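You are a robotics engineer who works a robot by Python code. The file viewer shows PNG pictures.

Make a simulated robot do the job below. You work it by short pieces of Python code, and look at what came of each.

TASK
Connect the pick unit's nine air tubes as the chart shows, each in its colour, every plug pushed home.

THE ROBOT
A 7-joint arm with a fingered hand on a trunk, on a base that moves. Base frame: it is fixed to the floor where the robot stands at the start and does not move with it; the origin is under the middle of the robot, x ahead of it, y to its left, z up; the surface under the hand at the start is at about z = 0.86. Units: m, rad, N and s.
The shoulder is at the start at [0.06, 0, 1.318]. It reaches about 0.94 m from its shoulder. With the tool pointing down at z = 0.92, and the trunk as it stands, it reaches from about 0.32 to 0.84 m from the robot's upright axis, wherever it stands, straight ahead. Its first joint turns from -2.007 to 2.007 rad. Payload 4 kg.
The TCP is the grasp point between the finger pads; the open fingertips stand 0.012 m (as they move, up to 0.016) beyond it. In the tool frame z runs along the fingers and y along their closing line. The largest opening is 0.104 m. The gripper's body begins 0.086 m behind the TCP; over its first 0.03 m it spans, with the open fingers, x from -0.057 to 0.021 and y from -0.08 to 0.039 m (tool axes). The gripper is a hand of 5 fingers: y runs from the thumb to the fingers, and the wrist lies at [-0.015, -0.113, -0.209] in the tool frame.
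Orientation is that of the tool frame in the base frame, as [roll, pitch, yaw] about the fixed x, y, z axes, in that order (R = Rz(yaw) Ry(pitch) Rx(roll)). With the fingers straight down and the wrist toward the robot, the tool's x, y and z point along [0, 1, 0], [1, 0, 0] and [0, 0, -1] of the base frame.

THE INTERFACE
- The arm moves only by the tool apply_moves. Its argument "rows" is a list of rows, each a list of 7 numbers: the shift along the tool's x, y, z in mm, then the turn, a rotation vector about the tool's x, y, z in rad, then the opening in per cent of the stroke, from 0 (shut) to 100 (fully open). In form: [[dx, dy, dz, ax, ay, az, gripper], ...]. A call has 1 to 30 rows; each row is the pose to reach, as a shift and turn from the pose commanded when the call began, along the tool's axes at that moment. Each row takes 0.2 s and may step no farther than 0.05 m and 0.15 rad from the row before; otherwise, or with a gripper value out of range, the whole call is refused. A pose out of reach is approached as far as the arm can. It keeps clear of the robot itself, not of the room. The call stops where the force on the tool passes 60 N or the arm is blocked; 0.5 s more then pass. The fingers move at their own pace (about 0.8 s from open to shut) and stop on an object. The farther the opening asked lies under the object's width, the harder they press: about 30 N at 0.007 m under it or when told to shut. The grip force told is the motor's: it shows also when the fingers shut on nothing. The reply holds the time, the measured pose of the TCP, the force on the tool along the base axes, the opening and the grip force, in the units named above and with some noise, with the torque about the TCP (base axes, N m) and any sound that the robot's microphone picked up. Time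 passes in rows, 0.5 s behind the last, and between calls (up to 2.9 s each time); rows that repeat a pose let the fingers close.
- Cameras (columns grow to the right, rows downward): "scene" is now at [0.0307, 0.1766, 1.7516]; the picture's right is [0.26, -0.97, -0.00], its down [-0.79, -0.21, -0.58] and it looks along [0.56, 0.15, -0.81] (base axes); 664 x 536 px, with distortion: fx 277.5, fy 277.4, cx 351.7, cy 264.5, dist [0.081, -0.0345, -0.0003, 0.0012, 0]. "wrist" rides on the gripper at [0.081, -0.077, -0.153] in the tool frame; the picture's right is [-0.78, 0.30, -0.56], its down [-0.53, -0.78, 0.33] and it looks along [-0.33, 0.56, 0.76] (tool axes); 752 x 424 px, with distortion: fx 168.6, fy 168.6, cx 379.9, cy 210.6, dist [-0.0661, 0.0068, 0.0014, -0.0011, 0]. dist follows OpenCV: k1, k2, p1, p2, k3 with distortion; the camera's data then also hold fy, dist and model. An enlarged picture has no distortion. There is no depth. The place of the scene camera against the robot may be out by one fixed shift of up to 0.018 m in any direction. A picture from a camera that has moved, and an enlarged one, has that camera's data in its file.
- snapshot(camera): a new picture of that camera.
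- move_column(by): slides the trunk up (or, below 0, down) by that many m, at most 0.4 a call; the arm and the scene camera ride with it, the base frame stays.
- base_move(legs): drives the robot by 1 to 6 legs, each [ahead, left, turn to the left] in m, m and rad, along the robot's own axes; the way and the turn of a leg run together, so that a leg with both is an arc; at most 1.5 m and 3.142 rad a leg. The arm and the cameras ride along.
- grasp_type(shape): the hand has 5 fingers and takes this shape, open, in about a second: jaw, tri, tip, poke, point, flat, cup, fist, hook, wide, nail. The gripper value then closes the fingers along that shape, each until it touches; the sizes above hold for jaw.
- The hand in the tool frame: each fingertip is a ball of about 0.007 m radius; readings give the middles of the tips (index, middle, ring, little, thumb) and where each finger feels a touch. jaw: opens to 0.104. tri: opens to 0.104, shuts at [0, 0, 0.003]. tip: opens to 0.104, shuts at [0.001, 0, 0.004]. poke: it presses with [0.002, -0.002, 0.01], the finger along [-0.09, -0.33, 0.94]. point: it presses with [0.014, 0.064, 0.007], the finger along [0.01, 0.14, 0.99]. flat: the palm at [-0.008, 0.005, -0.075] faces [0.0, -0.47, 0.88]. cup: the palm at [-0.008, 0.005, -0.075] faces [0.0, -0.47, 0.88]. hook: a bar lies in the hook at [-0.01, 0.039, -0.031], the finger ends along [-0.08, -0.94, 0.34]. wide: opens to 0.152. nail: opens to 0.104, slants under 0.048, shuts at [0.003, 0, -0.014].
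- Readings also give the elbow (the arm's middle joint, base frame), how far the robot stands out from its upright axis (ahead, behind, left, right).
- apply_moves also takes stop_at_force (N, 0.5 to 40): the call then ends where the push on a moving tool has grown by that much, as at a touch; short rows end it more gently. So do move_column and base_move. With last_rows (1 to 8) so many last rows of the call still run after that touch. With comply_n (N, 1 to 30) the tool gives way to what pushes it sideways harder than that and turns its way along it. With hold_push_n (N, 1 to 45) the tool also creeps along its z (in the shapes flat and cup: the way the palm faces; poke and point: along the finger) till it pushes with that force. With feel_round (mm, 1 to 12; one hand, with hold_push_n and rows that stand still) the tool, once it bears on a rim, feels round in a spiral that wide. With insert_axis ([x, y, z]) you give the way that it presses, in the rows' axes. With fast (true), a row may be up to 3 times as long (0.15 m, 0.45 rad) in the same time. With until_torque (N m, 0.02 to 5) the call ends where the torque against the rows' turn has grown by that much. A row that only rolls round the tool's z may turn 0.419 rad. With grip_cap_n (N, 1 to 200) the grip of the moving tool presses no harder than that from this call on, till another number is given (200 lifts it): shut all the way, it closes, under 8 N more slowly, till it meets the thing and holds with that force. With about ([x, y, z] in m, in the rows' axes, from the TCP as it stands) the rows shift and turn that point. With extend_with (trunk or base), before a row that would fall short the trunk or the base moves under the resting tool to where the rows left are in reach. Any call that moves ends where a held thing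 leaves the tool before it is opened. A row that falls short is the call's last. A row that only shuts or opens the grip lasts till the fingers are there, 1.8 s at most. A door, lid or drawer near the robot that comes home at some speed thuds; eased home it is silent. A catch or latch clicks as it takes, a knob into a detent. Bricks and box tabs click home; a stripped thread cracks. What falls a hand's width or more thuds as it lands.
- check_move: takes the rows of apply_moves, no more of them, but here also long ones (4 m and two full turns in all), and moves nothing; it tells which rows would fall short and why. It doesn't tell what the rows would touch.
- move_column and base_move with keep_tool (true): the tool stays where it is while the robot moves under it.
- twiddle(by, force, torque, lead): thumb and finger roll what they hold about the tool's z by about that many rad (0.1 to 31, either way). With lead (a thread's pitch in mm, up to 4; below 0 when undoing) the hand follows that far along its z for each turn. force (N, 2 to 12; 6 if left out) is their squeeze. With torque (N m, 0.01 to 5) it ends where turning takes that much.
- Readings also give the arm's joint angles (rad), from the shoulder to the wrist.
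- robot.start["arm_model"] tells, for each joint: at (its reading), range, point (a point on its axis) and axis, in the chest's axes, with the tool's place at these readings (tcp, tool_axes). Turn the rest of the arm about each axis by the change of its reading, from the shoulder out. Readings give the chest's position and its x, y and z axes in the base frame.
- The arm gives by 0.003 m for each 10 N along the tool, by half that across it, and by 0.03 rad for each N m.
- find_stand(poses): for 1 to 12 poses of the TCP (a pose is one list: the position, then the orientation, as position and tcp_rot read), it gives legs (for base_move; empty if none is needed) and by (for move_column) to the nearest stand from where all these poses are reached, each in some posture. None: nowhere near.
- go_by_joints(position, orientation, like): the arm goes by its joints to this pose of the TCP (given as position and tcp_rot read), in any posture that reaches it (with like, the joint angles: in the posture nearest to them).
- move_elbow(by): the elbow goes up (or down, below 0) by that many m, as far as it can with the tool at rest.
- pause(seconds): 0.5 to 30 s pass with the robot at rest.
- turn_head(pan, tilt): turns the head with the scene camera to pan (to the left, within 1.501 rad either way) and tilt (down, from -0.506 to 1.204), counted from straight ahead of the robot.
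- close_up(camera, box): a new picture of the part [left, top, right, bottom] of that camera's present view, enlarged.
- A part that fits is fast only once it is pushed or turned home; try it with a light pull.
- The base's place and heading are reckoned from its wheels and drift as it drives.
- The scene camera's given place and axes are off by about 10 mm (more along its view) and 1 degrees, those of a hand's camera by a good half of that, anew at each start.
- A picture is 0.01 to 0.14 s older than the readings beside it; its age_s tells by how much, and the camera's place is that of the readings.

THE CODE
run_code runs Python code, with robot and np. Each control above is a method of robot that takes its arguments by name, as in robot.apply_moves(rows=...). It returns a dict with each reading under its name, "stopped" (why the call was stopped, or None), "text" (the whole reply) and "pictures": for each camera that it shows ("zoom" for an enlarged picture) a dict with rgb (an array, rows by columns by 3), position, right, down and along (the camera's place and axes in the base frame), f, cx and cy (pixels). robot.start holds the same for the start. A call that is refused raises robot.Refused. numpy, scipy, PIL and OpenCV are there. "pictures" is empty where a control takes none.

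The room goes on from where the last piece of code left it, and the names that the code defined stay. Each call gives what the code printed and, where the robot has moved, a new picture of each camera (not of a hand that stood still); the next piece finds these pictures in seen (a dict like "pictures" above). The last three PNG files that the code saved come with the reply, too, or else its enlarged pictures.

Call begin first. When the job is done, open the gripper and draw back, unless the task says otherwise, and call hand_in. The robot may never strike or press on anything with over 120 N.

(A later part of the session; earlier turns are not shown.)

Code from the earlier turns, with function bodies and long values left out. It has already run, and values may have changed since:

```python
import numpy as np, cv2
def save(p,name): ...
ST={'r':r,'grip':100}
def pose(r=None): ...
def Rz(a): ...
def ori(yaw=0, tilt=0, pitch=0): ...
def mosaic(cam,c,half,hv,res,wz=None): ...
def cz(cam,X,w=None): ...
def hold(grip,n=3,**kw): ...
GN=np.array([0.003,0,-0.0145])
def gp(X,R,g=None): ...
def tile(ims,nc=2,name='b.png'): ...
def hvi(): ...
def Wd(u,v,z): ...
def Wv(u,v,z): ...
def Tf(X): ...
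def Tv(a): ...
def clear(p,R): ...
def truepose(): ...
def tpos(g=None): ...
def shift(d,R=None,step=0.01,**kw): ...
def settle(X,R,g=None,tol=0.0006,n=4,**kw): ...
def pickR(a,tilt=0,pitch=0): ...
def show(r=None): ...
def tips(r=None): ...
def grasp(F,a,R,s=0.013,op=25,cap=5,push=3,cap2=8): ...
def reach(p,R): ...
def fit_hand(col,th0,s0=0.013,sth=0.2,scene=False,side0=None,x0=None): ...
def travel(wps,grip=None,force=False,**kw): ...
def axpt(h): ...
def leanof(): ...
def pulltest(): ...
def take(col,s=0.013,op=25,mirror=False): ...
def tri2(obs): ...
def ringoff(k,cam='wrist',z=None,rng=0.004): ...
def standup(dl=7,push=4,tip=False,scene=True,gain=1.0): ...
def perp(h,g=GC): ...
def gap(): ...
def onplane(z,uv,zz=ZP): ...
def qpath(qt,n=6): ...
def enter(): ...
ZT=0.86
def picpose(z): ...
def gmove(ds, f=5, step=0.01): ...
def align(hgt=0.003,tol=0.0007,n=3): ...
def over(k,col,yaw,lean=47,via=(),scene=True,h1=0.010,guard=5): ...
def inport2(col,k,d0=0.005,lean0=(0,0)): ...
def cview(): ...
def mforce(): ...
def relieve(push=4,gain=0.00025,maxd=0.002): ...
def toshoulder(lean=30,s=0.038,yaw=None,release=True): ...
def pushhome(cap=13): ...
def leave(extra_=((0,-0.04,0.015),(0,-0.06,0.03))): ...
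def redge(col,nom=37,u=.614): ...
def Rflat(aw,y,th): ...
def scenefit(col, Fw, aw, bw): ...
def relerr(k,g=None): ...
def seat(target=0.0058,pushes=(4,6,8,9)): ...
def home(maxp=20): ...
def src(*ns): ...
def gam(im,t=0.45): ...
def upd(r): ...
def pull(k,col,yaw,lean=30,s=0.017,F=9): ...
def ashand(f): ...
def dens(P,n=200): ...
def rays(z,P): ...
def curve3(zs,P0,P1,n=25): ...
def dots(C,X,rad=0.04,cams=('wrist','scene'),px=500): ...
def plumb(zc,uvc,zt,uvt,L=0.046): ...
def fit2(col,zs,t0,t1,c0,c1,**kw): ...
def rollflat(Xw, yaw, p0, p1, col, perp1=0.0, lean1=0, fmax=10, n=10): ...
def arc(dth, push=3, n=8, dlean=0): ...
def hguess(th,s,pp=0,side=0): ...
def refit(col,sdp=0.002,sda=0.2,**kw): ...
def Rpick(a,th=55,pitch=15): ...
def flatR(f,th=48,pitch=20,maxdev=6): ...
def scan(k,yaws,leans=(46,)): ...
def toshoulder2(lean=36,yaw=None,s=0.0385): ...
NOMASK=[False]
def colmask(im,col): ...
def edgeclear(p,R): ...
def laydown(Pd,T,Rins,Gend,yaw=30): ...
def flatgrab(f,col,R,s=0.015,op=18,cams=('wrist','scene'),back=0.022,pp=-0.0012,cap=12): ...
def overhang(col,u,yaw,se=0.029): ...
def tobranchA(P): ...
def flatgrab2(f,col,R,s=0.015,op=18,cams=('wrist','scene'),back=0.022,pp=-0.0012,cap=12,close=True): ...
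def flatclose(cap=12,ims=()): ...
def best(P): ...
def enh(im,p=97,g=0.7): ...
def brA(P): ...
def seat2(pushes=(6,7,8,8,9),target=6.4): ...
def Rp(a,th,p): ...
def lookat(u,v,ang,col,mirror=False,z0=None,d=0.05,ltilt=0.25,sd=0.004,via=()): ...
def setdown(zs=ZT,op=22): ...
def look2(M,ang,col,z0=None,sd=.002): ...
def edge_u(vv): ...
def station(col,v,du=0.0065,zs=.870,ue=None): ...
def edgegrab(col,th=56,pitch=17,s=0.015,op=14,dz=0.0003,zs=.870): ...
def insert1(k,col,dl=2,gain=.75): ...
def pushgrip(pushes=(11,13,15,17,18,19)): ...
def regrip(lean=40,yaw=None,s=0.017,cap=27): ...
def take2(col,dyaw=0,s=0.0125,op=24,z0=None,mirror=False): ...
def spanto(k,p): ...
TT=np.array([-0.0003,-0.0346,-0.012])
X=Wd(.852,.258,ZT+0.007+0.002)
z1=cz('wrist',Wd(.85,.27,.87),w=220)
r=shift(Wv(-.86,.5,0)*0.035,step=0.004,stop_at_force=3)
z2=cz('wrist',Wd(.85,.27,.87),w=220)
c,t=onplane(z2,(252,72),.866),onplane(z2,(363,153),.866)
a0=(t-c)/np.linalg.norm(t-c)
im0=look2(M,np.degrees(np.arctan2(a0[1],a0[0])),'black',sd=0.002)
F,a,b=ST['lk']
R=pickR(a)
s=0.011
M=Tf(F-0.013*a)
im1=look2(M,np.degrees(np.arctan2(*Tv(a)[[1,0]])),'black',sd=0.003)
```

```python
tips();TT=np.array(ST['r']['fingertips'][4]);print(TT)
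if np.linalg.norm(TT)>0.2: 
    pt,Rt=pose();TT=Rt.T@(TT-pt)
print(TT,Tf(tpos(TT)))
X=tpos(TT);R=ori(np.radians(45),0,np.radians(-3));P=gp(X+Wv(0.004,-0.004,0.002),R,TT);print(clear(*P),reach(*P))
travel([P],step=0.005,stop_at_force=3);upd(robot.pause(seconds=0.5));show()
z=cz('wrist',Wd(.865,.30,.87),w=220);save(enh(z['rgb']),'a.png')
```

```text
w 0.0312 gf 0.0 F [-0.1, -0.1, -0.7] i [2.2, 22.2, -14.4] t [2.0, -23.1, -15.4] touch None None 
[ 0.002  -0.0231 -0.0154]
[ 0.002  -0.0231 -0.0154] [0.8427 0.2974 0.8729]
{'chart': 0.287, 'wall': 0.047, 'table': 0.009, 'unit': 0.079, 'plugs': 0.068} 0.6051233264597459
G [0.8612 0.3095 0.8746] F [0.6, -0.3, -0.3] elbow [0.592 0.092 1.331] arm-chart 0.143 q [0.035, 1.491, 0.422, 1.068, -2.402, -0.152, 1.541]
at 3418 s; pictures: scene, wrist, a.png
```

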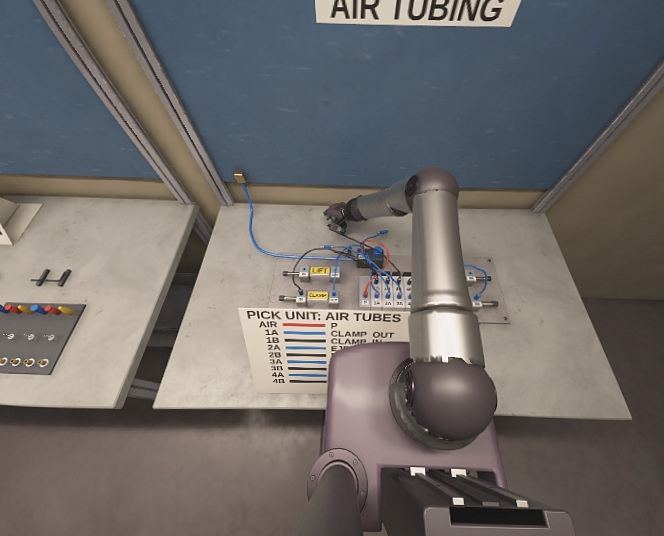

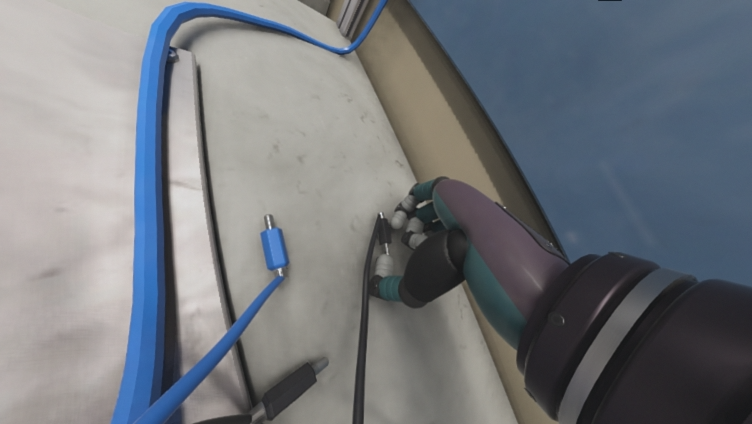

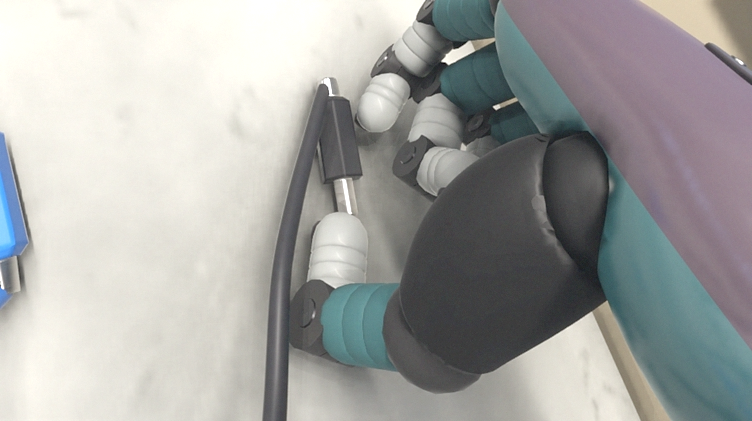

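```python
pt,Rt=truepose()
for nm,uv,zz in [('collar',(329,80),.866),('tip',(348,215),.866),('front',(341,178),.866),('t1',(300,180),.875),('t2',(281,280),.885),('t3',(275,418),.90)]:
    X=onplane(z,uv,zz);print(nm,X,(Rt.T@(Wd(*X)-pt)*1000).round(1))
print((np.array(ST['r']['fingertips'])*1000).round(1))
```

```text
collar [0.8715 0.3427 0.866 ] [18.2 28.5 -4.7]
tip [0.8584 0.2991 0.866 ] [ -3.4 -11.5  -6.7]
front [0.861  0.3105 0.866 ] [ 2.8 -1.6 -6.2]
t1 [0.8391 0.3141 0.875 ] [ 20.7 -14.1 -16. ]
t2 [0.817  0.2937 0.885 ] [ 21.9 -43.6 -27.5]
t3 [0.7975 0.2746 0.9   ] [ 22.2 -70.  -43.9]
[[  2.2  22.2 -14.4]
 [ -9.7  -3.7 -47. ]
 [-24.6  -7.  -55.3]
 [-36.7  -8.  -61.2]
 [  2.  -23.1 -15.4]]
at 3418 s; pictures: none, as the robot has not moved
```

```python
Rt=pose()[1];ex=Rt[:,0]*[1,1,0];ey=Rt[:,1]*[1,1,0];ex/=np.linalg.norm(ex);ey/=np.linalg.norm(ey)
r=shift(np.array([0,0,0.8697-tpos(TT)[2]]),step=0.002,stop_at_force=2);print(r['stopped'])
r=shift(ex*0.008,step=0.003,stop_at_force=3);print(r['stopped']);z1=cz('wrist',tpos(GN),w=200)
r=shift(ey*0.022,step=0.003,stop_at_force=3);print(r['stopped']);z2=cz('wrist',tpos(GN),w=200)
save(enh(z1['rgb']),'a.png');save(enh(z2['rgb']),'b.png');show()
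```

```text
None
None
None
G [0.872  0.3338 0.8702] F [0.5, 1.0, 0.5] elbow [0.593 0.123 1.323] arm-chart 0.139 q [-0.051, 1.513, 0.351, 0.981, -2.365, -0.188, 1.599]
at 3422 s; pictures: scene, wrist, a.png, b.png
```

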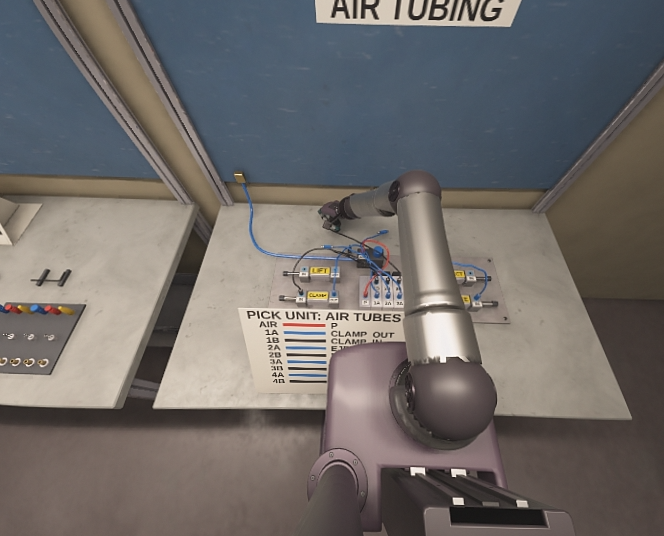

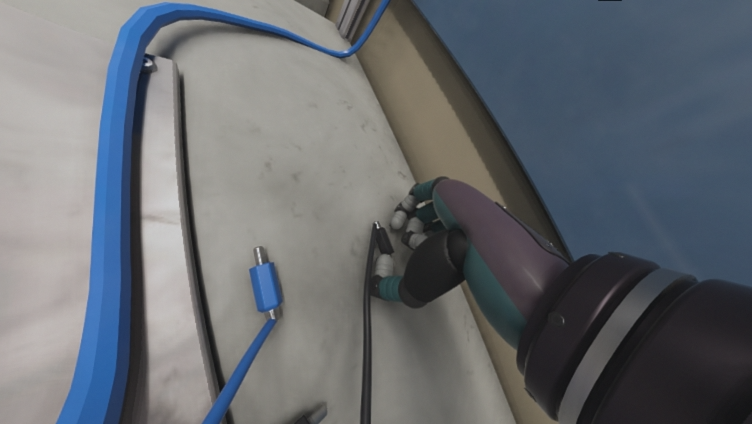

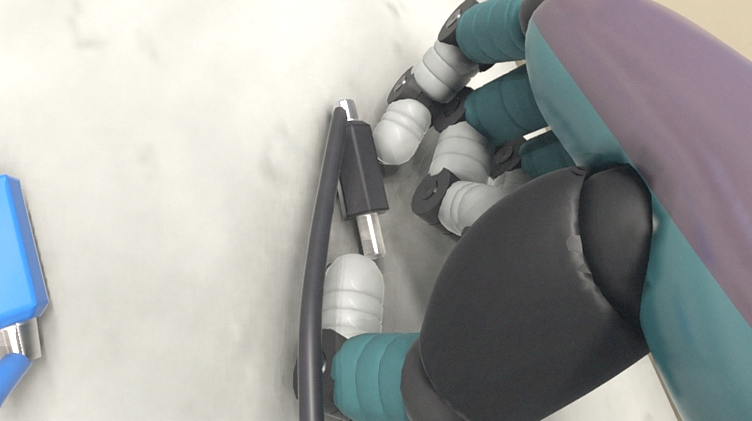

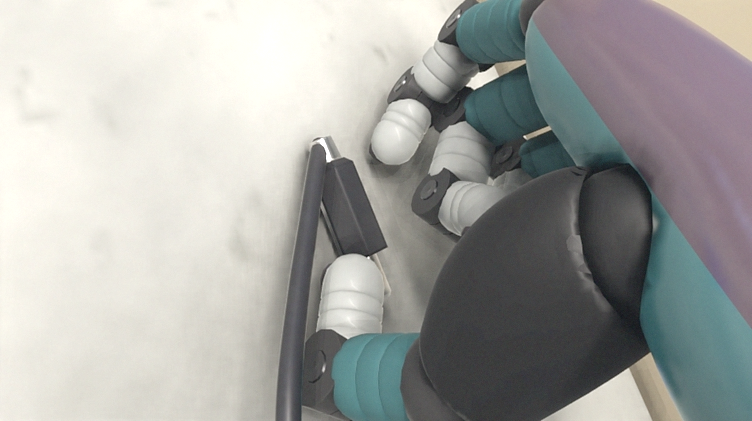

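```python
r=shift(-ex*0.008+ey*0.002,step=0.003,stop_at_force=3);print(r['stopped']);z1=cz('wrist',tpos(GN),w=200)
r=shift(-ex*0.005+ey*0.005,step=0.003,stop_at_force=3);print(r['stopped']);z2=cz('wrist',tpos(GN),w=200)
save(enh(z1['rgb']),'a.png');save(enh(z2['rgb']),'b.png');show();print(clear(*pose()))
```

```text
None
None
G [0.886  0.3286 0.8705] F [0.3, 0.9, 0.0] elbow [0.592 0.131 1.317] arm-chart 0.136 q [-0.075, 1.531, 0.295, 0.909, -2.356, -0.246, 1.641] 
{'chart': 0.31, 'wall': 0.024, 'table': 0.005, 'unit': 0.09, 'plugs': 0.083}
at 3424 s; pictures: scene, wrist, a.png, b.png
```

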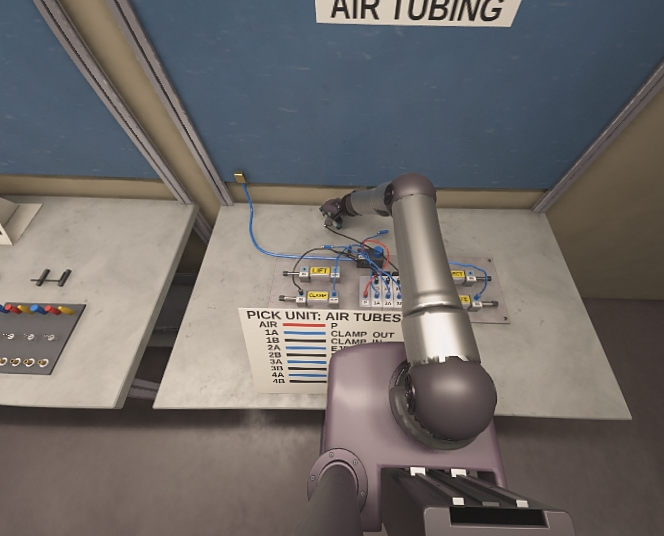

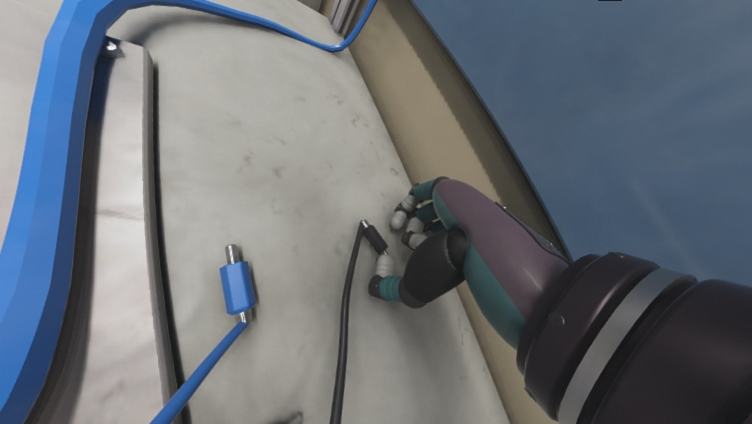

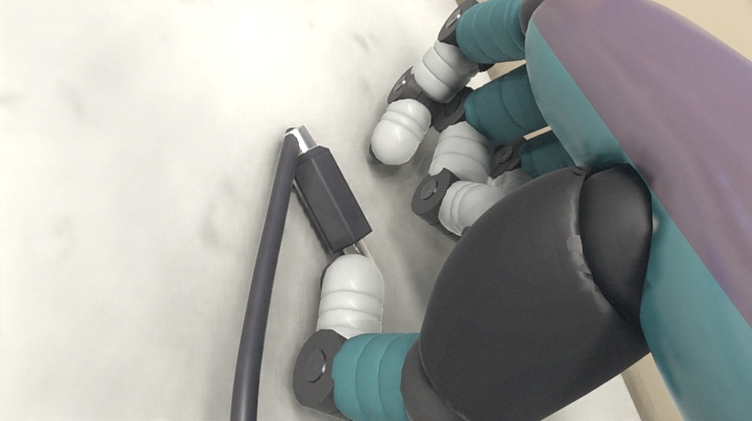

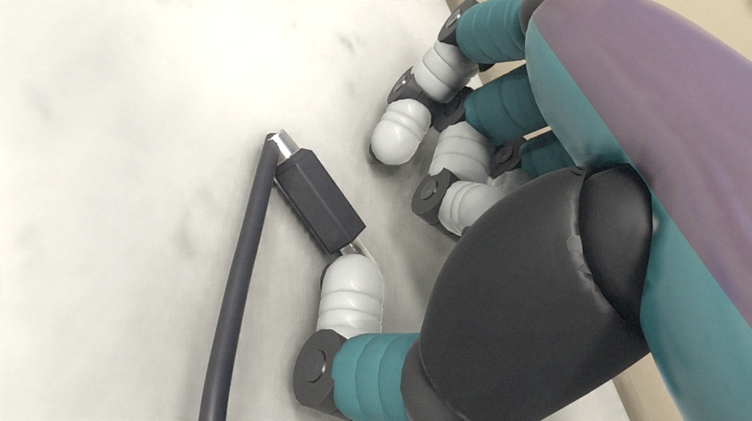

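```python
c,t=onplane(z2,(276,134),.866),onplane(z2,(348,240),.866);a0=(t-c)/np.linalg.norm(t-c);M=t-a0*0.013;print(c,t,np.degrees(np.arctan2(a0[1],a0[0])))
print([onplane(z2,uv,zz) for uv,zz in [((245,250),.875),((214,418),.89)]])
im0=look2(M,np.degrees(np.arctan2(a0[1],a0[0])),'black',sd=0.002)
F,a,b=ST['lk'];s=0.0105;R=Rz(np.radians(10))@pickR(a);P=gp(F-s*a+[0,0,0.005],R);print(clear(*P))
r=shift(-ey*0.004+ex*0.003,step=0.003,stop_at_force=3)
travel([P],step=0.004,stop_at_force=3);hold(25,3);upd(robot.pause(seconds=0.5))
M=Tf(F-0.013*a);im1=look2(M,np.degrees(np.arctan2(*Tv(a)[[1,0]])),'black',sd=0.003);tile([im0,im1,enh(hvi())],4);show()
```

```text
[0.8652 0.3562 0.866 ] [0.8757 0.3233 0.866 ] -72.40427159448838
[array([0.8402, 0.3304, 0.875 ]), array([0.816 , 0.3059, 0.89  ])]
fit mid [0.8705 0.3363 0.866 ] ang -70.5 el 0.0 score 0.00 248
{'chart': 0.295, 'wall': 0.043, 'table': 0.005, 'unit': 0.091, 'plugs': 0.077}
fit mid [0.872 0.336 0.866] ang -71.3 el 0.0 score 0.00 208
G [0.8716 0.3342 0.871 ] F [-0.5, -0.5, -0.6] elbow [0.584 0.174 1.343] arm-chart 0.150 q [-0.199, 1.456, 0.157, 1.038, -2.182, -0.065, 1.854]
at 3428 s; pictures: scene, wrist, b.png
```

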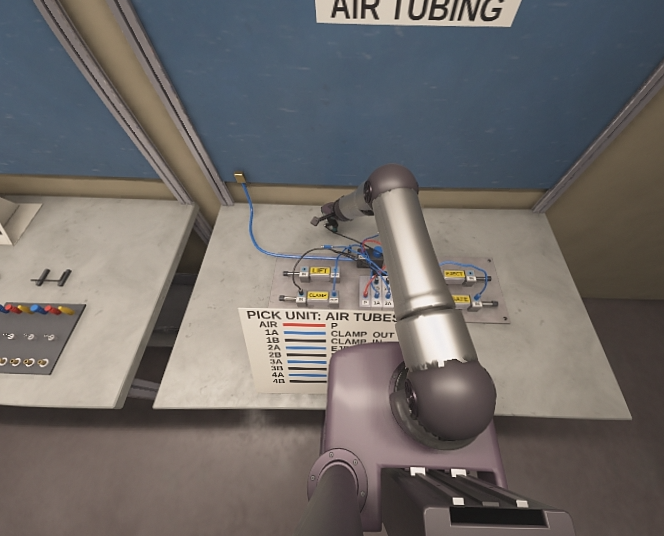

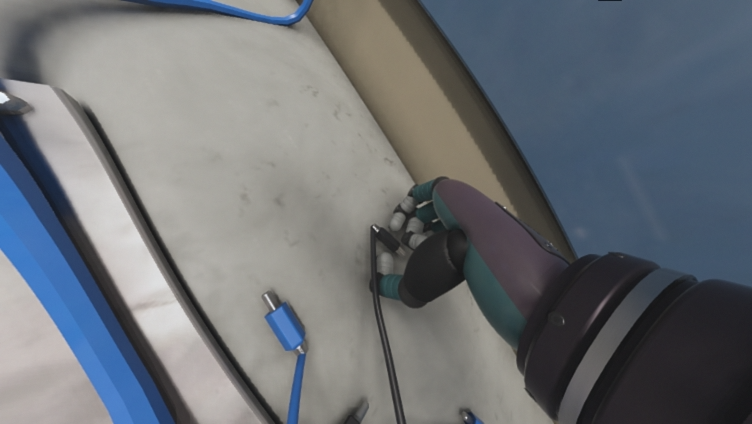

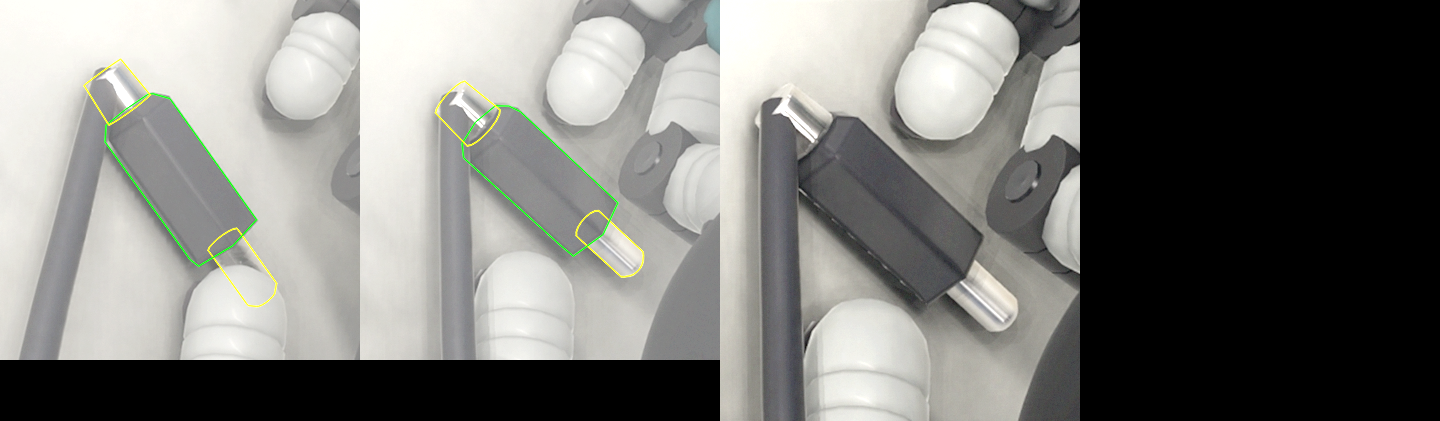

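```python
F,a,b=ST['lk']
grasp(F,a,R,s=0.0105,op=25)
h=fit_hand('black',1.65,s0=0.0105);ST['h']=h;O=axpt(h);print(np.round(perp(h),4));tile([h['im'],enh(hvi())],4);show()
```

```text
w 0.0086 gf 5.0 F [-1.6, -1.2, 4.0] i [2.3, 10.2, -13.4] t [1.3, -14.0, -15.3] touch [4.2, 7.2, -11.6] [2.2, -8.6, -13.3] 
G-C [-1.2 -0.8  1.9]
w 0.007 gf 5.4 F [-0.9, 0.2, -0.1] i [4.4, 9.0, -13.3] t [2.9, -12.3, -15.1] touch [2.5, 4.1, -9.0] [1.7, -7.8, -10.3] 
w 0.0062 gf 7.7 F [-0.7, -0.7, 0.1] i [3.4, 8.6, -13.1] t [2.9, -12.3, -15.1] touch [1.1, 4.5, -9.1] [2.7, -7.8, -8.7] 
hand fit: s 9.1 theta 100.3 side -5.0 roll 28.5 off [-0.7 -1.2  4.5] tip [-18.3  -4.8 -13.4] score 418 spread 4.0mm 
[ 0.0048  0.0095 -0.0015]
G [0.8733 0.3329 0.8786] F [-0.7, -0.7, 0.1] elbow [0.582 0.177 1.349] arm-chart 0.152 q [-0.208, 1.433, 0.14, 1.054, -2.135, -0.072, 1.826]
at 3439 s; pictures: scene, wrist, b.png
```

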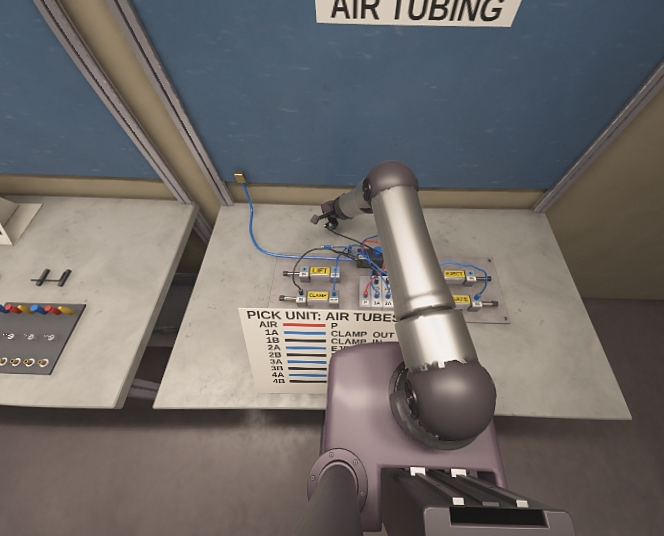

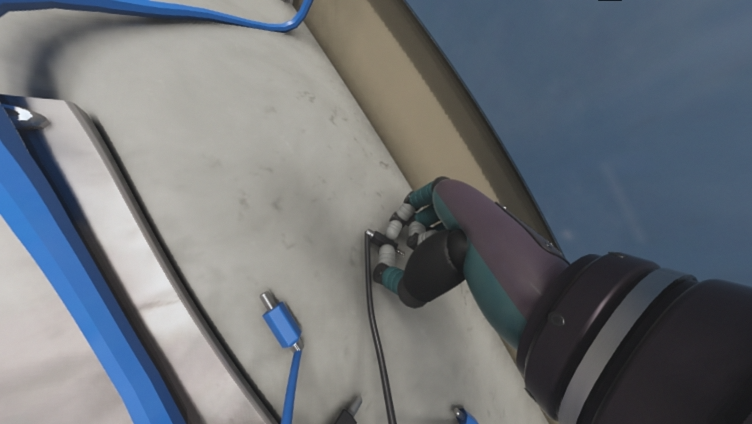

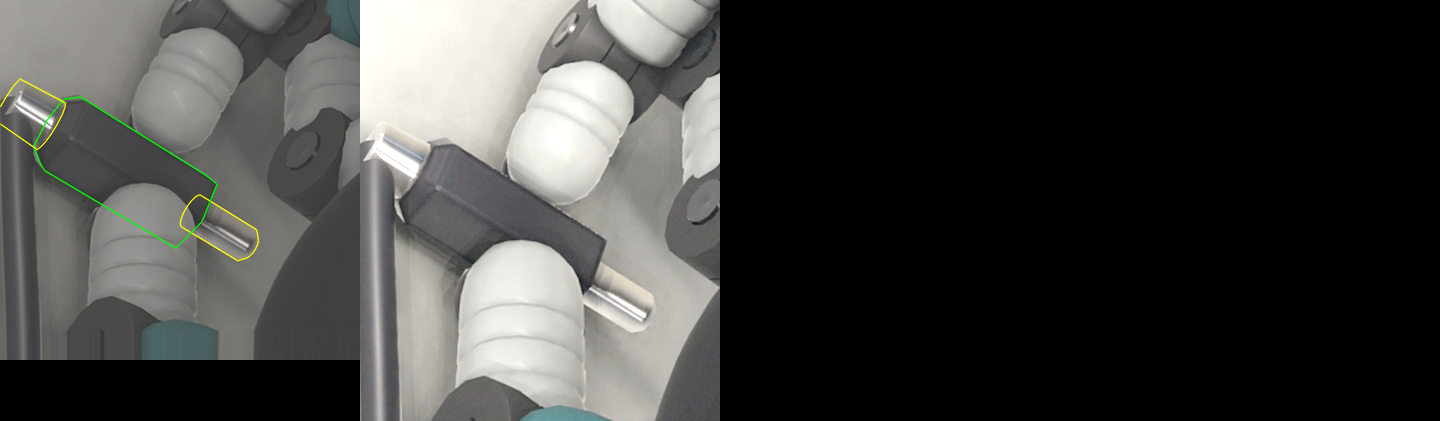

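```python
X=tpos(O);R=pose()[1];col_=X+ (pose()[1]@(-h['a']))*0.022
R2=Rz(np.radians(30))@R;Oc=O-h['a']*0.022
P=gp(col_+Wv(-0.012,-0.002,-0.002),R2,Oc);print(clear(*P))
travel([P],step=0.004,stop_at_force=3);tips()
X=tpos(O);aw=pose()[1]@h['a']
G=tpos(GN);r=shift(np.array([0,0,-0.012]),step=0.001,stop_at_force=1.5);print((r['stopped'] or '')[:20],Tf(tpos(GN)))
hold(22,4);shift(np.array([0,0,0.008]),step=0.004,stop_at_force=3);upd(robot.pause(seconds=0.5))
im=look2(Tf(X-0.003*aw),np.degrees(np.arctan2(*Tv(aw)[[1,0]])),'black',sd=0.003);tile([im,enh(hvi())],4);show()
```

```text
{'chart': 0.299, 'wall': 0.036, 'table': 0.011, 'unit': 0.094, 'plugs': 0.089}
w 0.0062 gf 8.0 F [0.2, 0.9, -0.2] i [3.4, 8.6, -13.1] t [2.9, -12.3, -15.1] touch [0.7, 4.3, -9.0] [1.5, -8.1, -10.1] 
stopped in row 11: t [0.8665 0.338  0.8721]
fit mid [0.8619 0.3403 0.866 ] ang -27.6 el 0.0 score 0.00 -19
G [0.8656 0.337  0.8799] F [-0.6, 0.5, -0.4] elbow [0.587 0.155 1.324] arm-chart 0.139 q [-0.143, 1.503, 0.159, 0.871, -2.334, -0.487, 1.557]
at 3447 s; pictures: scene, wrist, b.png
```

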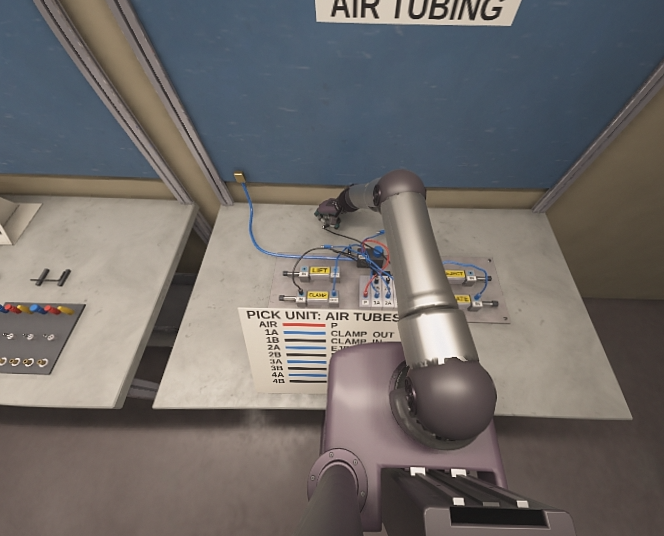

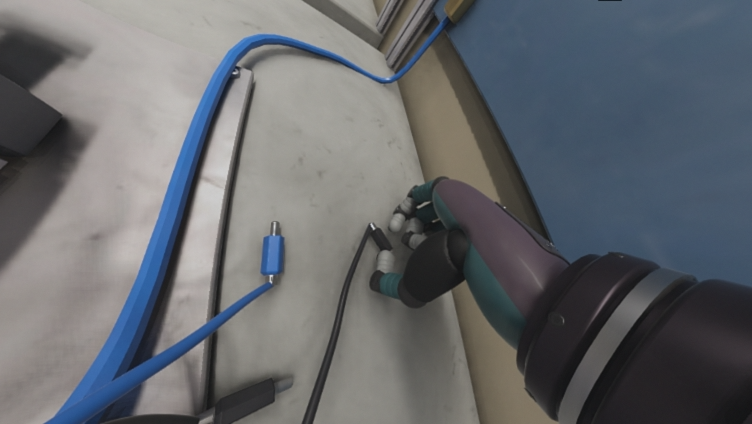

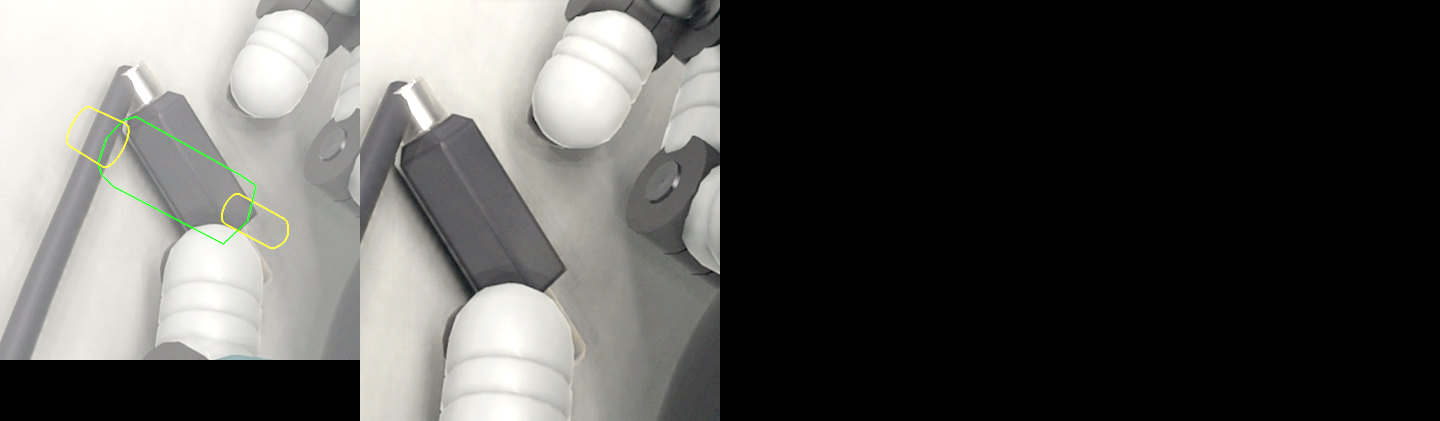

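```python
def look3(M,ang,col,z0=None,dangs=(-25,0,25),sd=0.003):
    # several starting angles; keep the one that the fit itself agrees with best
    import io,contextlib,re
    best=None
    for da in dangs:
        buf=io.StringIO()
        with contextlib.redirect_stdout(buf): im=look2(M,ang+da,col,z0=z0,sd=sd)
        t=buf.getvalue().strip();sc=float(t.split()[-1])
        if best is None or sc>best[0]: best=(sc,ST['lk'],im,t)
    print(best[3]);ST['lk']=best[1];return best[2]
im=look3((.865,.343),-60,'black',dangs=(-12,0,12));tile([im],4,'a.png')
take2('black',dyaw=3,s=0.012,op=24);O=axpt(ST['h']);tips();show()
```

```text
fit mid [0.8644 0.3423 0.866 ] ang -59.6 el 0.0 score 0.00 175
fit mid [0.863  0.3434 0.866 ] ang -58.7 el 0.0 score 0.00 114
moved [-1.4  1.1  0. ]
w 0.0088 gf 4.7 F [0.1, -0.9, 2.6] i [3.9, 9.6, -13.6] t [2.9, -13.2, -14.7] touch [4.1, 6.0, -11.8] [1.2, -8.4, -12.9] 
G-C [0.2 1.  1.4]
w 0.0083 gf 4.6 F [-1.2, -0.2, -0.6] i [3.9, 9.6, -13.6] t [1.8, -12.6, -16.0] touch [1.2, 4.5, -9.8] [1.7, -8.0, -10.7] 
w 0.005 gf 8.5 F [-0.3, 0.0, -0.7] i [3.4, 8.8, -13.0] t [2.5, -13.4, -15.0] touch [1.8, 3.8, -8.9] [-0.2, -8.3, -8.7] 
hand fit: s 12.3 theta 98.3 side -1.1 roll 28.8 off [-0.6 -0.3  4.1] tip [-21.7  -3.1 -13.5] score 484 spread 0.2mm 
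[ 0.0045  0.0128 -0.0011]
w 0.005 gf 8.5 F [-0.3, 0.0, -0.7] i [3.4, 8.8, -13.0] t [2.5, -13.4, -15.0] touch [1.8, 3.8, -8.9] [-0.2, -8.3, -8.7] 
G [0.8651 0.3414 0.8814] F [-0.3, 0.0, -0.7] elbow [0.582 0.172 1.352] arm-chart 0.153 q [-0.194, 1.424, 0.173, 1.072, -2.087, -0.094, 1.695]
at 3458 s; pictures: scene, wrist, a.png, b.png
```

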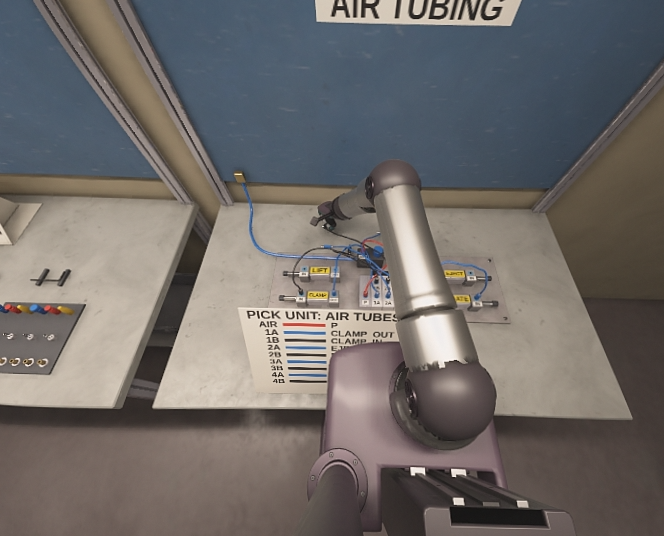

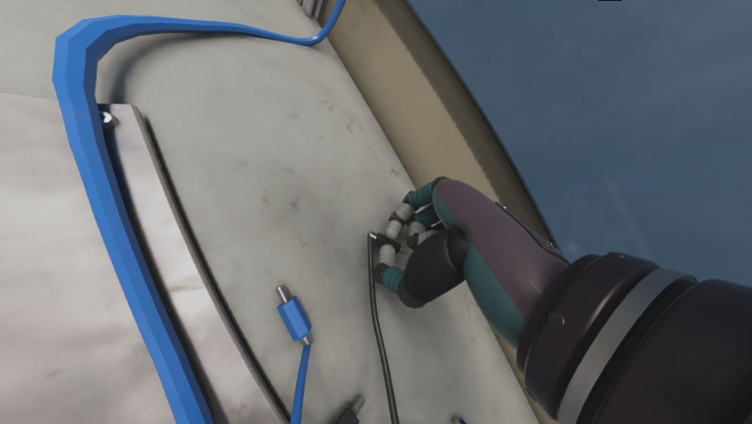

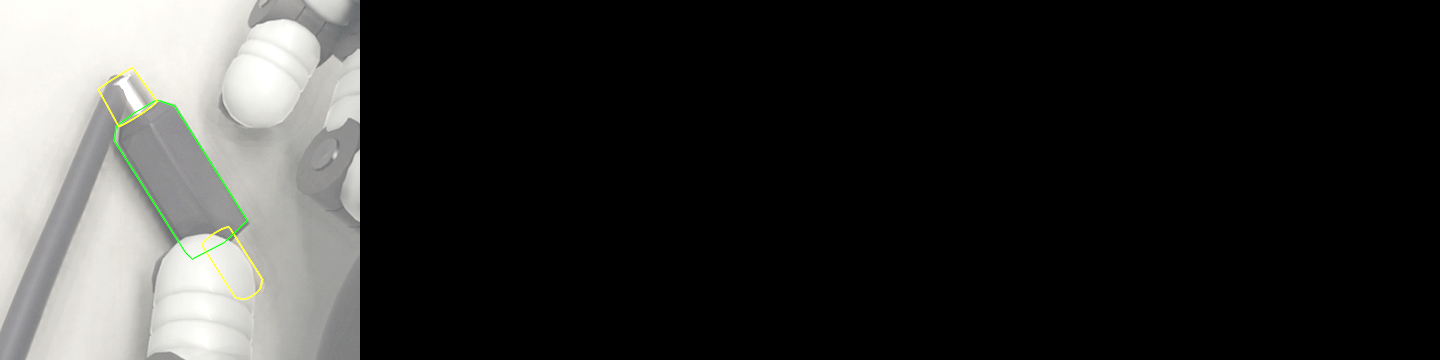

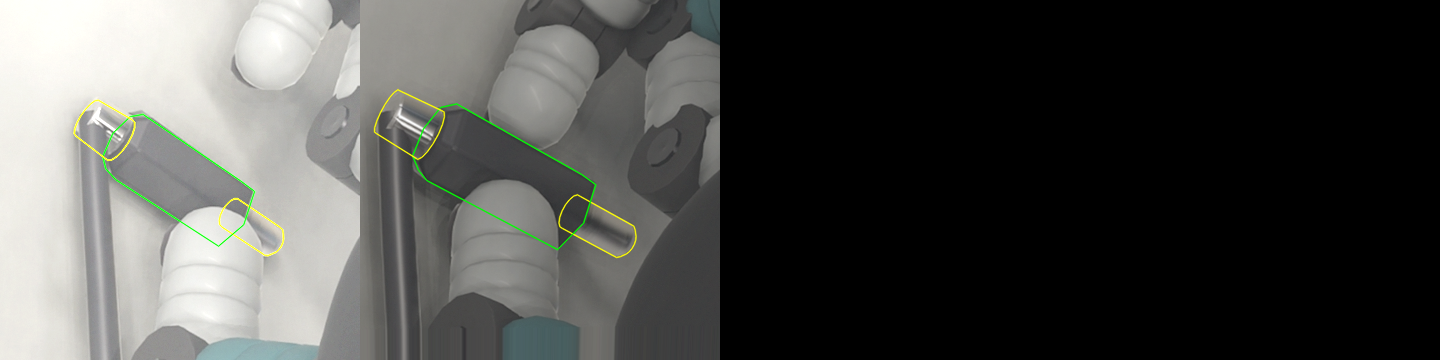

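```python
W=[gp(Wd(.85,.32,.92),ori(np.radians(30)),O),gp(Wd(.85,.2,.96),ori(np.radians(20)),O),gp(Wd(.85,.05,.96),ori(np.radians(10)),O)]
print([spanto('B3',p) for p in W],[clear(*p) for p in W])
travel(W,step=0.012,stop_at_force=2.5);tips();show()
z=cz('wrist',Wd(.72,.13,.95),w=330);save(enh(z['rgb']),'a.png')
```

```text
[0.341, 0.273, 0.252] [{'chart': 0.273, 'wall': 0.062, 'table': 0.059, 'unit': 0.091, 'plugs': 0.099}, {'chart': 0.265, 'wall': 0.063, 'table': 0.099, 'unit': 0.088, 'plugs': 0.094}, {'chart': 0.262, 'wall': 0.06, 'table': 0.099, 'unit': 0.116, 'plugs': 0.14}]
w 0.0061 gf 8.2 F [0.8, 0.1, 0.0] i [3.4, 8.8, -13.0] t [1.8, -13.1, -14.4] touch [0.6, 4.4, -8.7] [2.1, -8.0, -10.9] 
G [0.8508 0.0529 0.9633] F [0.8, 0.1, 0.0] elbow [ 0.534 -0.035  1.436] arm-chart 0.189 q [0.445, 1.168, 0.394, 1.443, -2.11, 0.03, 1.532]
at 3474 s; pictures: scene, wrist, a.png
```

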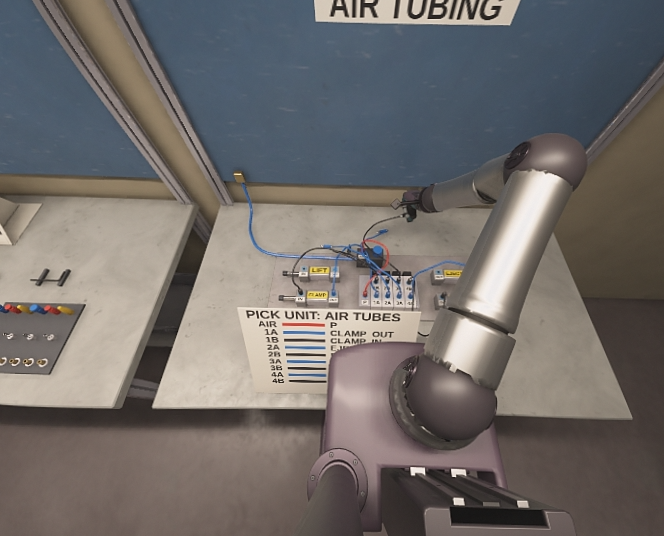

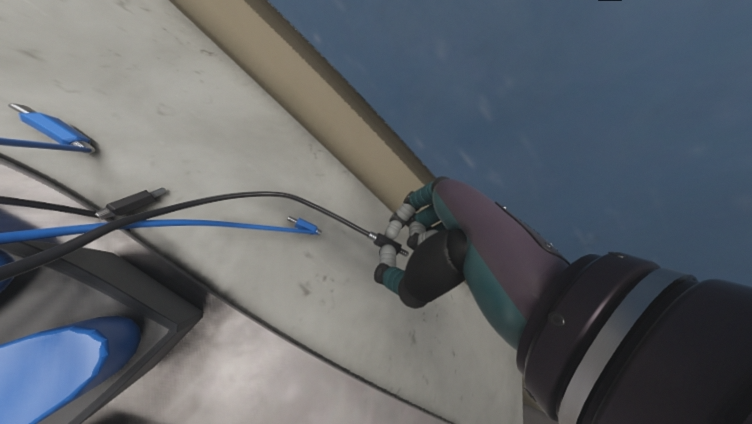

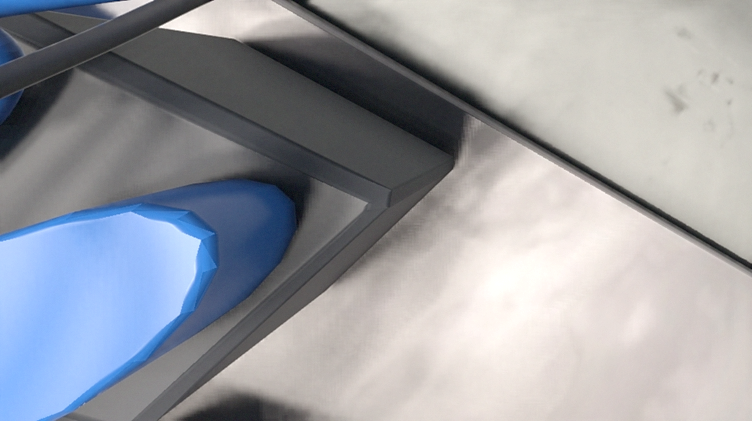

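```python
z=cz('scene',Wd(.69,.15,.96),w=112);save(z['rgb'],'a.png')
z2=cz('wrist',Wd(.70,.17,.96),w=400);save(enh(z2['rgb']),'b.png')
```

```text
at 3474 s; pictures: a.png, b.png
```

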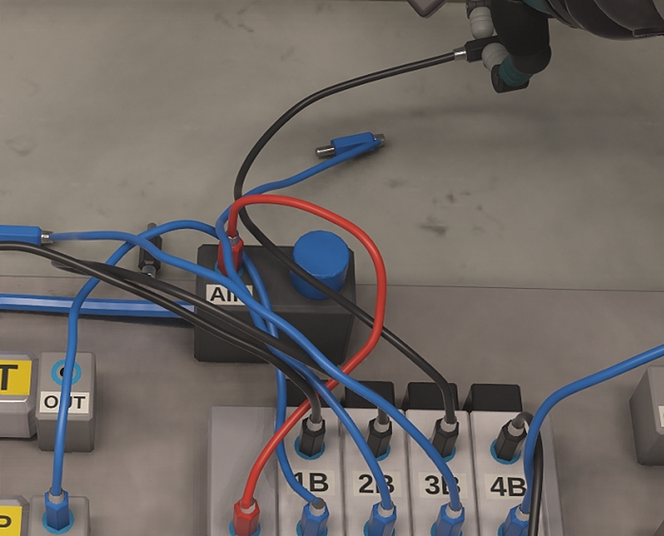

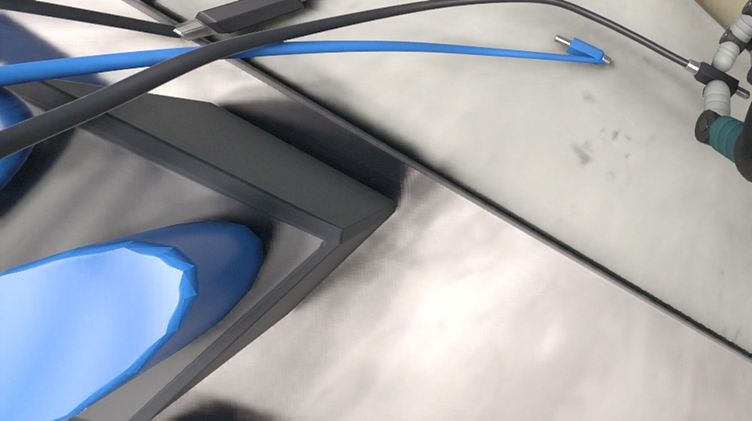

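```python
W=[gp(Wd(.85,0.0,1.03),ori(np.radians(5)),O),gp(Wd(.83,-.10,1.04),ori(np.radians(0)),O)]
print([spanto('B3',p) for p in W],[clear(*p) for p in W])
travel(W,step=0.012,stop_at_force=2.5);tips();show()
z=cz('scene',Wd(.69,.12,.96),w=130);save(z['rgb'],'a.png')
```

```text
[0.276, 0.31] [{'chart': 0.286, 'wall': 0.059, 'table': 0.169, 'unit': 0.177, 'plugs': 0.22}, {'chart': 0.302, 'wall': 0.079, 'table': 0.179, 'unit': 0.179, 'plugs': 0.247}]
w 0.0061 gf 7.9 F [0.0, 0.5, -0.5] i [3.4, 8.8, -13.0] t [1.8, -13.1, -14.4] touch [1.1, 4.2, -8.8] [2.7, -7.2, -11.2] 
G [ 0.8314 -0.1001  1.0459] F [0.0, 0.5, -0.5] elbow [ 0.498 -0.028  1.5  ] arm-chart 0.205 q [0.475, 0.963, 0.061, 1.445, -2.136, -0.253, 1.768]
at 3484 s; pictures: scene, wrist, a.png
```

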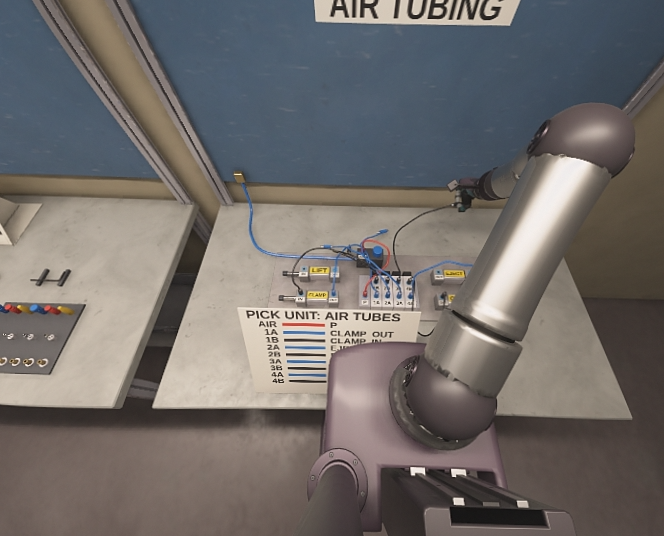

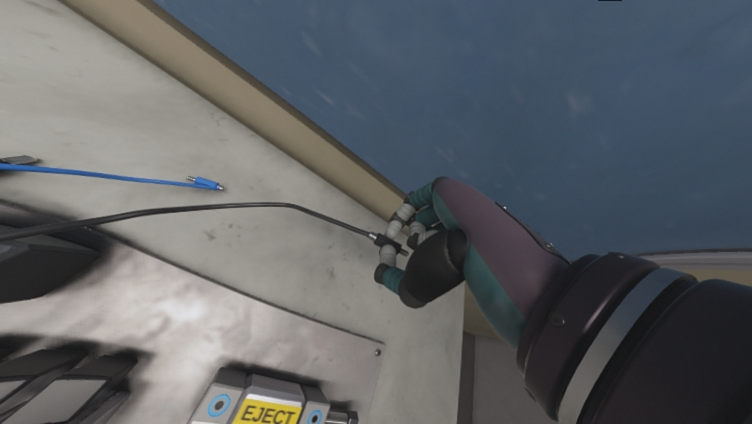

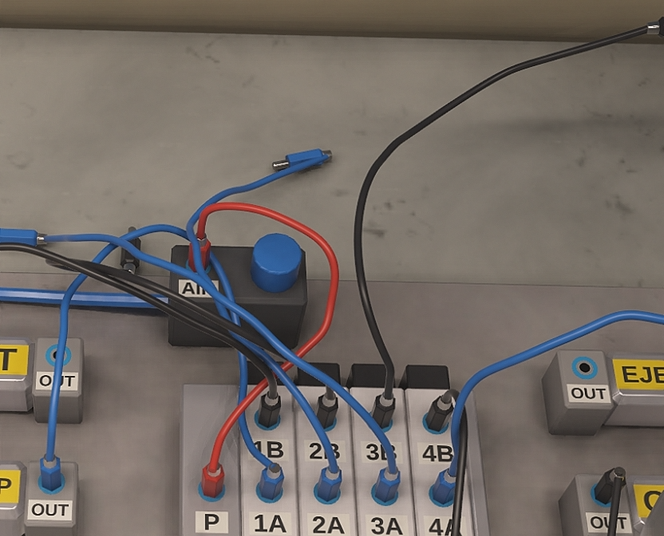

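```python
W=[gp(Wd(.77,-.19,.98),ori(0),O),gp(Wd(.733,-.20,.90),ori(0),O)]
print([spanto('B3',p) for p in W],[clear(*p) for p in W])
travel(W,step=0.012,stop_at_force=2.5);tips();show()
NOMASK[0]=True
try: h=fit_hand('black',ST['h']['th'],s0=ST['h']['s'])
finally: NOMASK[0]=False
ST['h']=h;O=axpt(h)
station('black',-.20)
```

```text
[0.328, 0.322] [{'chart': 0.277, 'wall': 0.139, 'table': 0.119, 'unit': 0.098, 'plugs': 0.169}, {'chart': 0.26, 'wall': 0.176, 'table': 0.039, 'unit': 0.027, 'plugs': 0.11}]
w 0.0058 gf 8.2 F [-0.2, 0.0, 0.1] i [3.4, 8.8, -13.0] t [1.8, -13.1, -14.4] touch [1.4, 4.8, -8.3] [2.1, -7.4, -10.3] 
G [ 0.7348 -0.1985  0.9054] F [-0.2, 0.0, 0.1] elbow [ 0.422 -0.185  1.388] arm-chart 0.198 q [1.009, 1.316, 0.45, 1.408, -2.124, -0.101, 1.162] 
hand fit: s 12.3 theta 101.0 side -2.7 roll 27.7 off [-0.8 -0.6  4.2] tip [-22.   -3.9 -14.2] score 254 spread 0.1mm 
edge u 0.7395
stopped in row 7: th [-1.3 -0.4  0.8]
fit mid [ 0.7356 -0.2007  0.876 ] ang -97.4 el 0.0 score 0.00 184
edge u 0.7430
at 3504 s; pictures: scene, wrist, b.png
```

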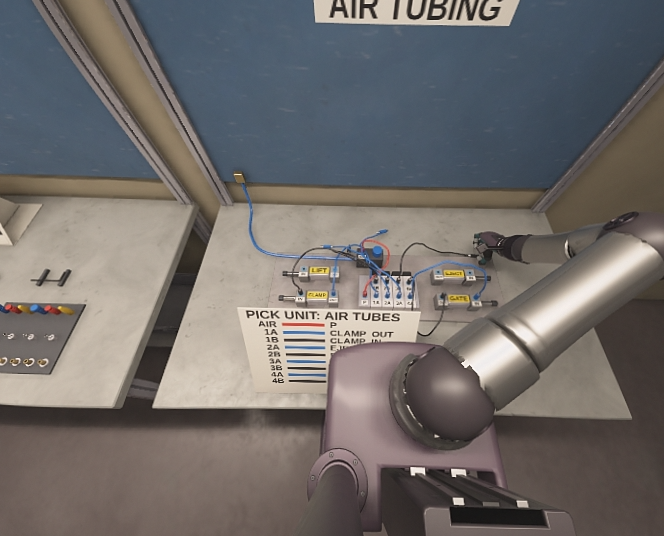

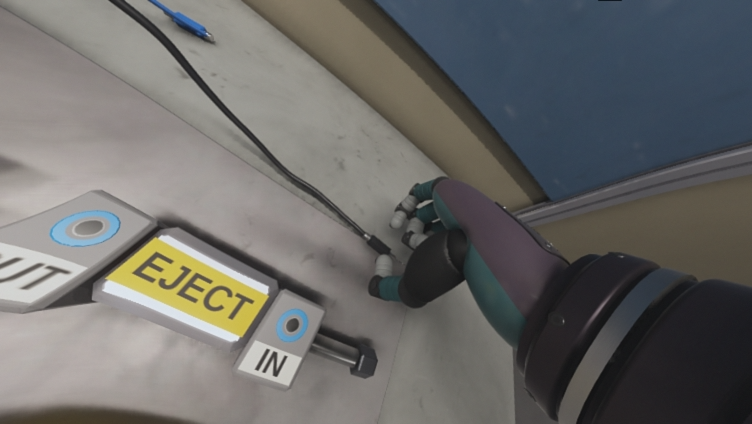

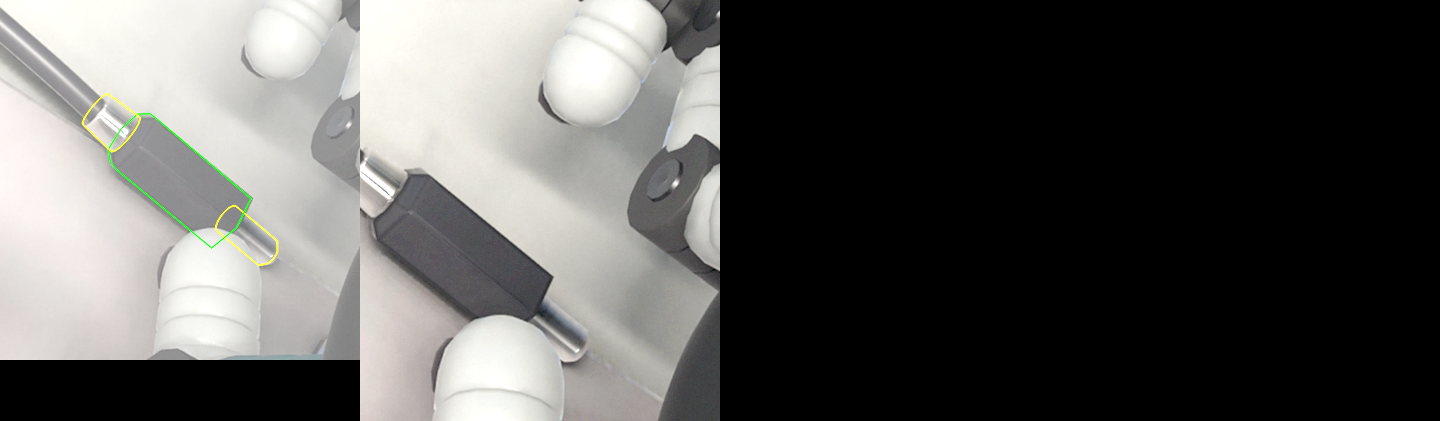

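```python
c=Wd(.735,-.2,.870);im,back=mosaic('wrist',c,0.02,0.05,0.0001);im=enh(im).copy()
import cv2
print(im.shape)
for du in (-.005,0,.005):
    y=int((0.02-du)/0.0001);cv2.line(im,(0,y),(25,y),(255,0,0),1);cv2.line(im,(im.shape[1]-25,y),(im.shape[1],y),(255,0,0),1)
save(im,'a.png')
```

```text
(400, 1000, 3)
at 3504 s; pictures: a.png
```

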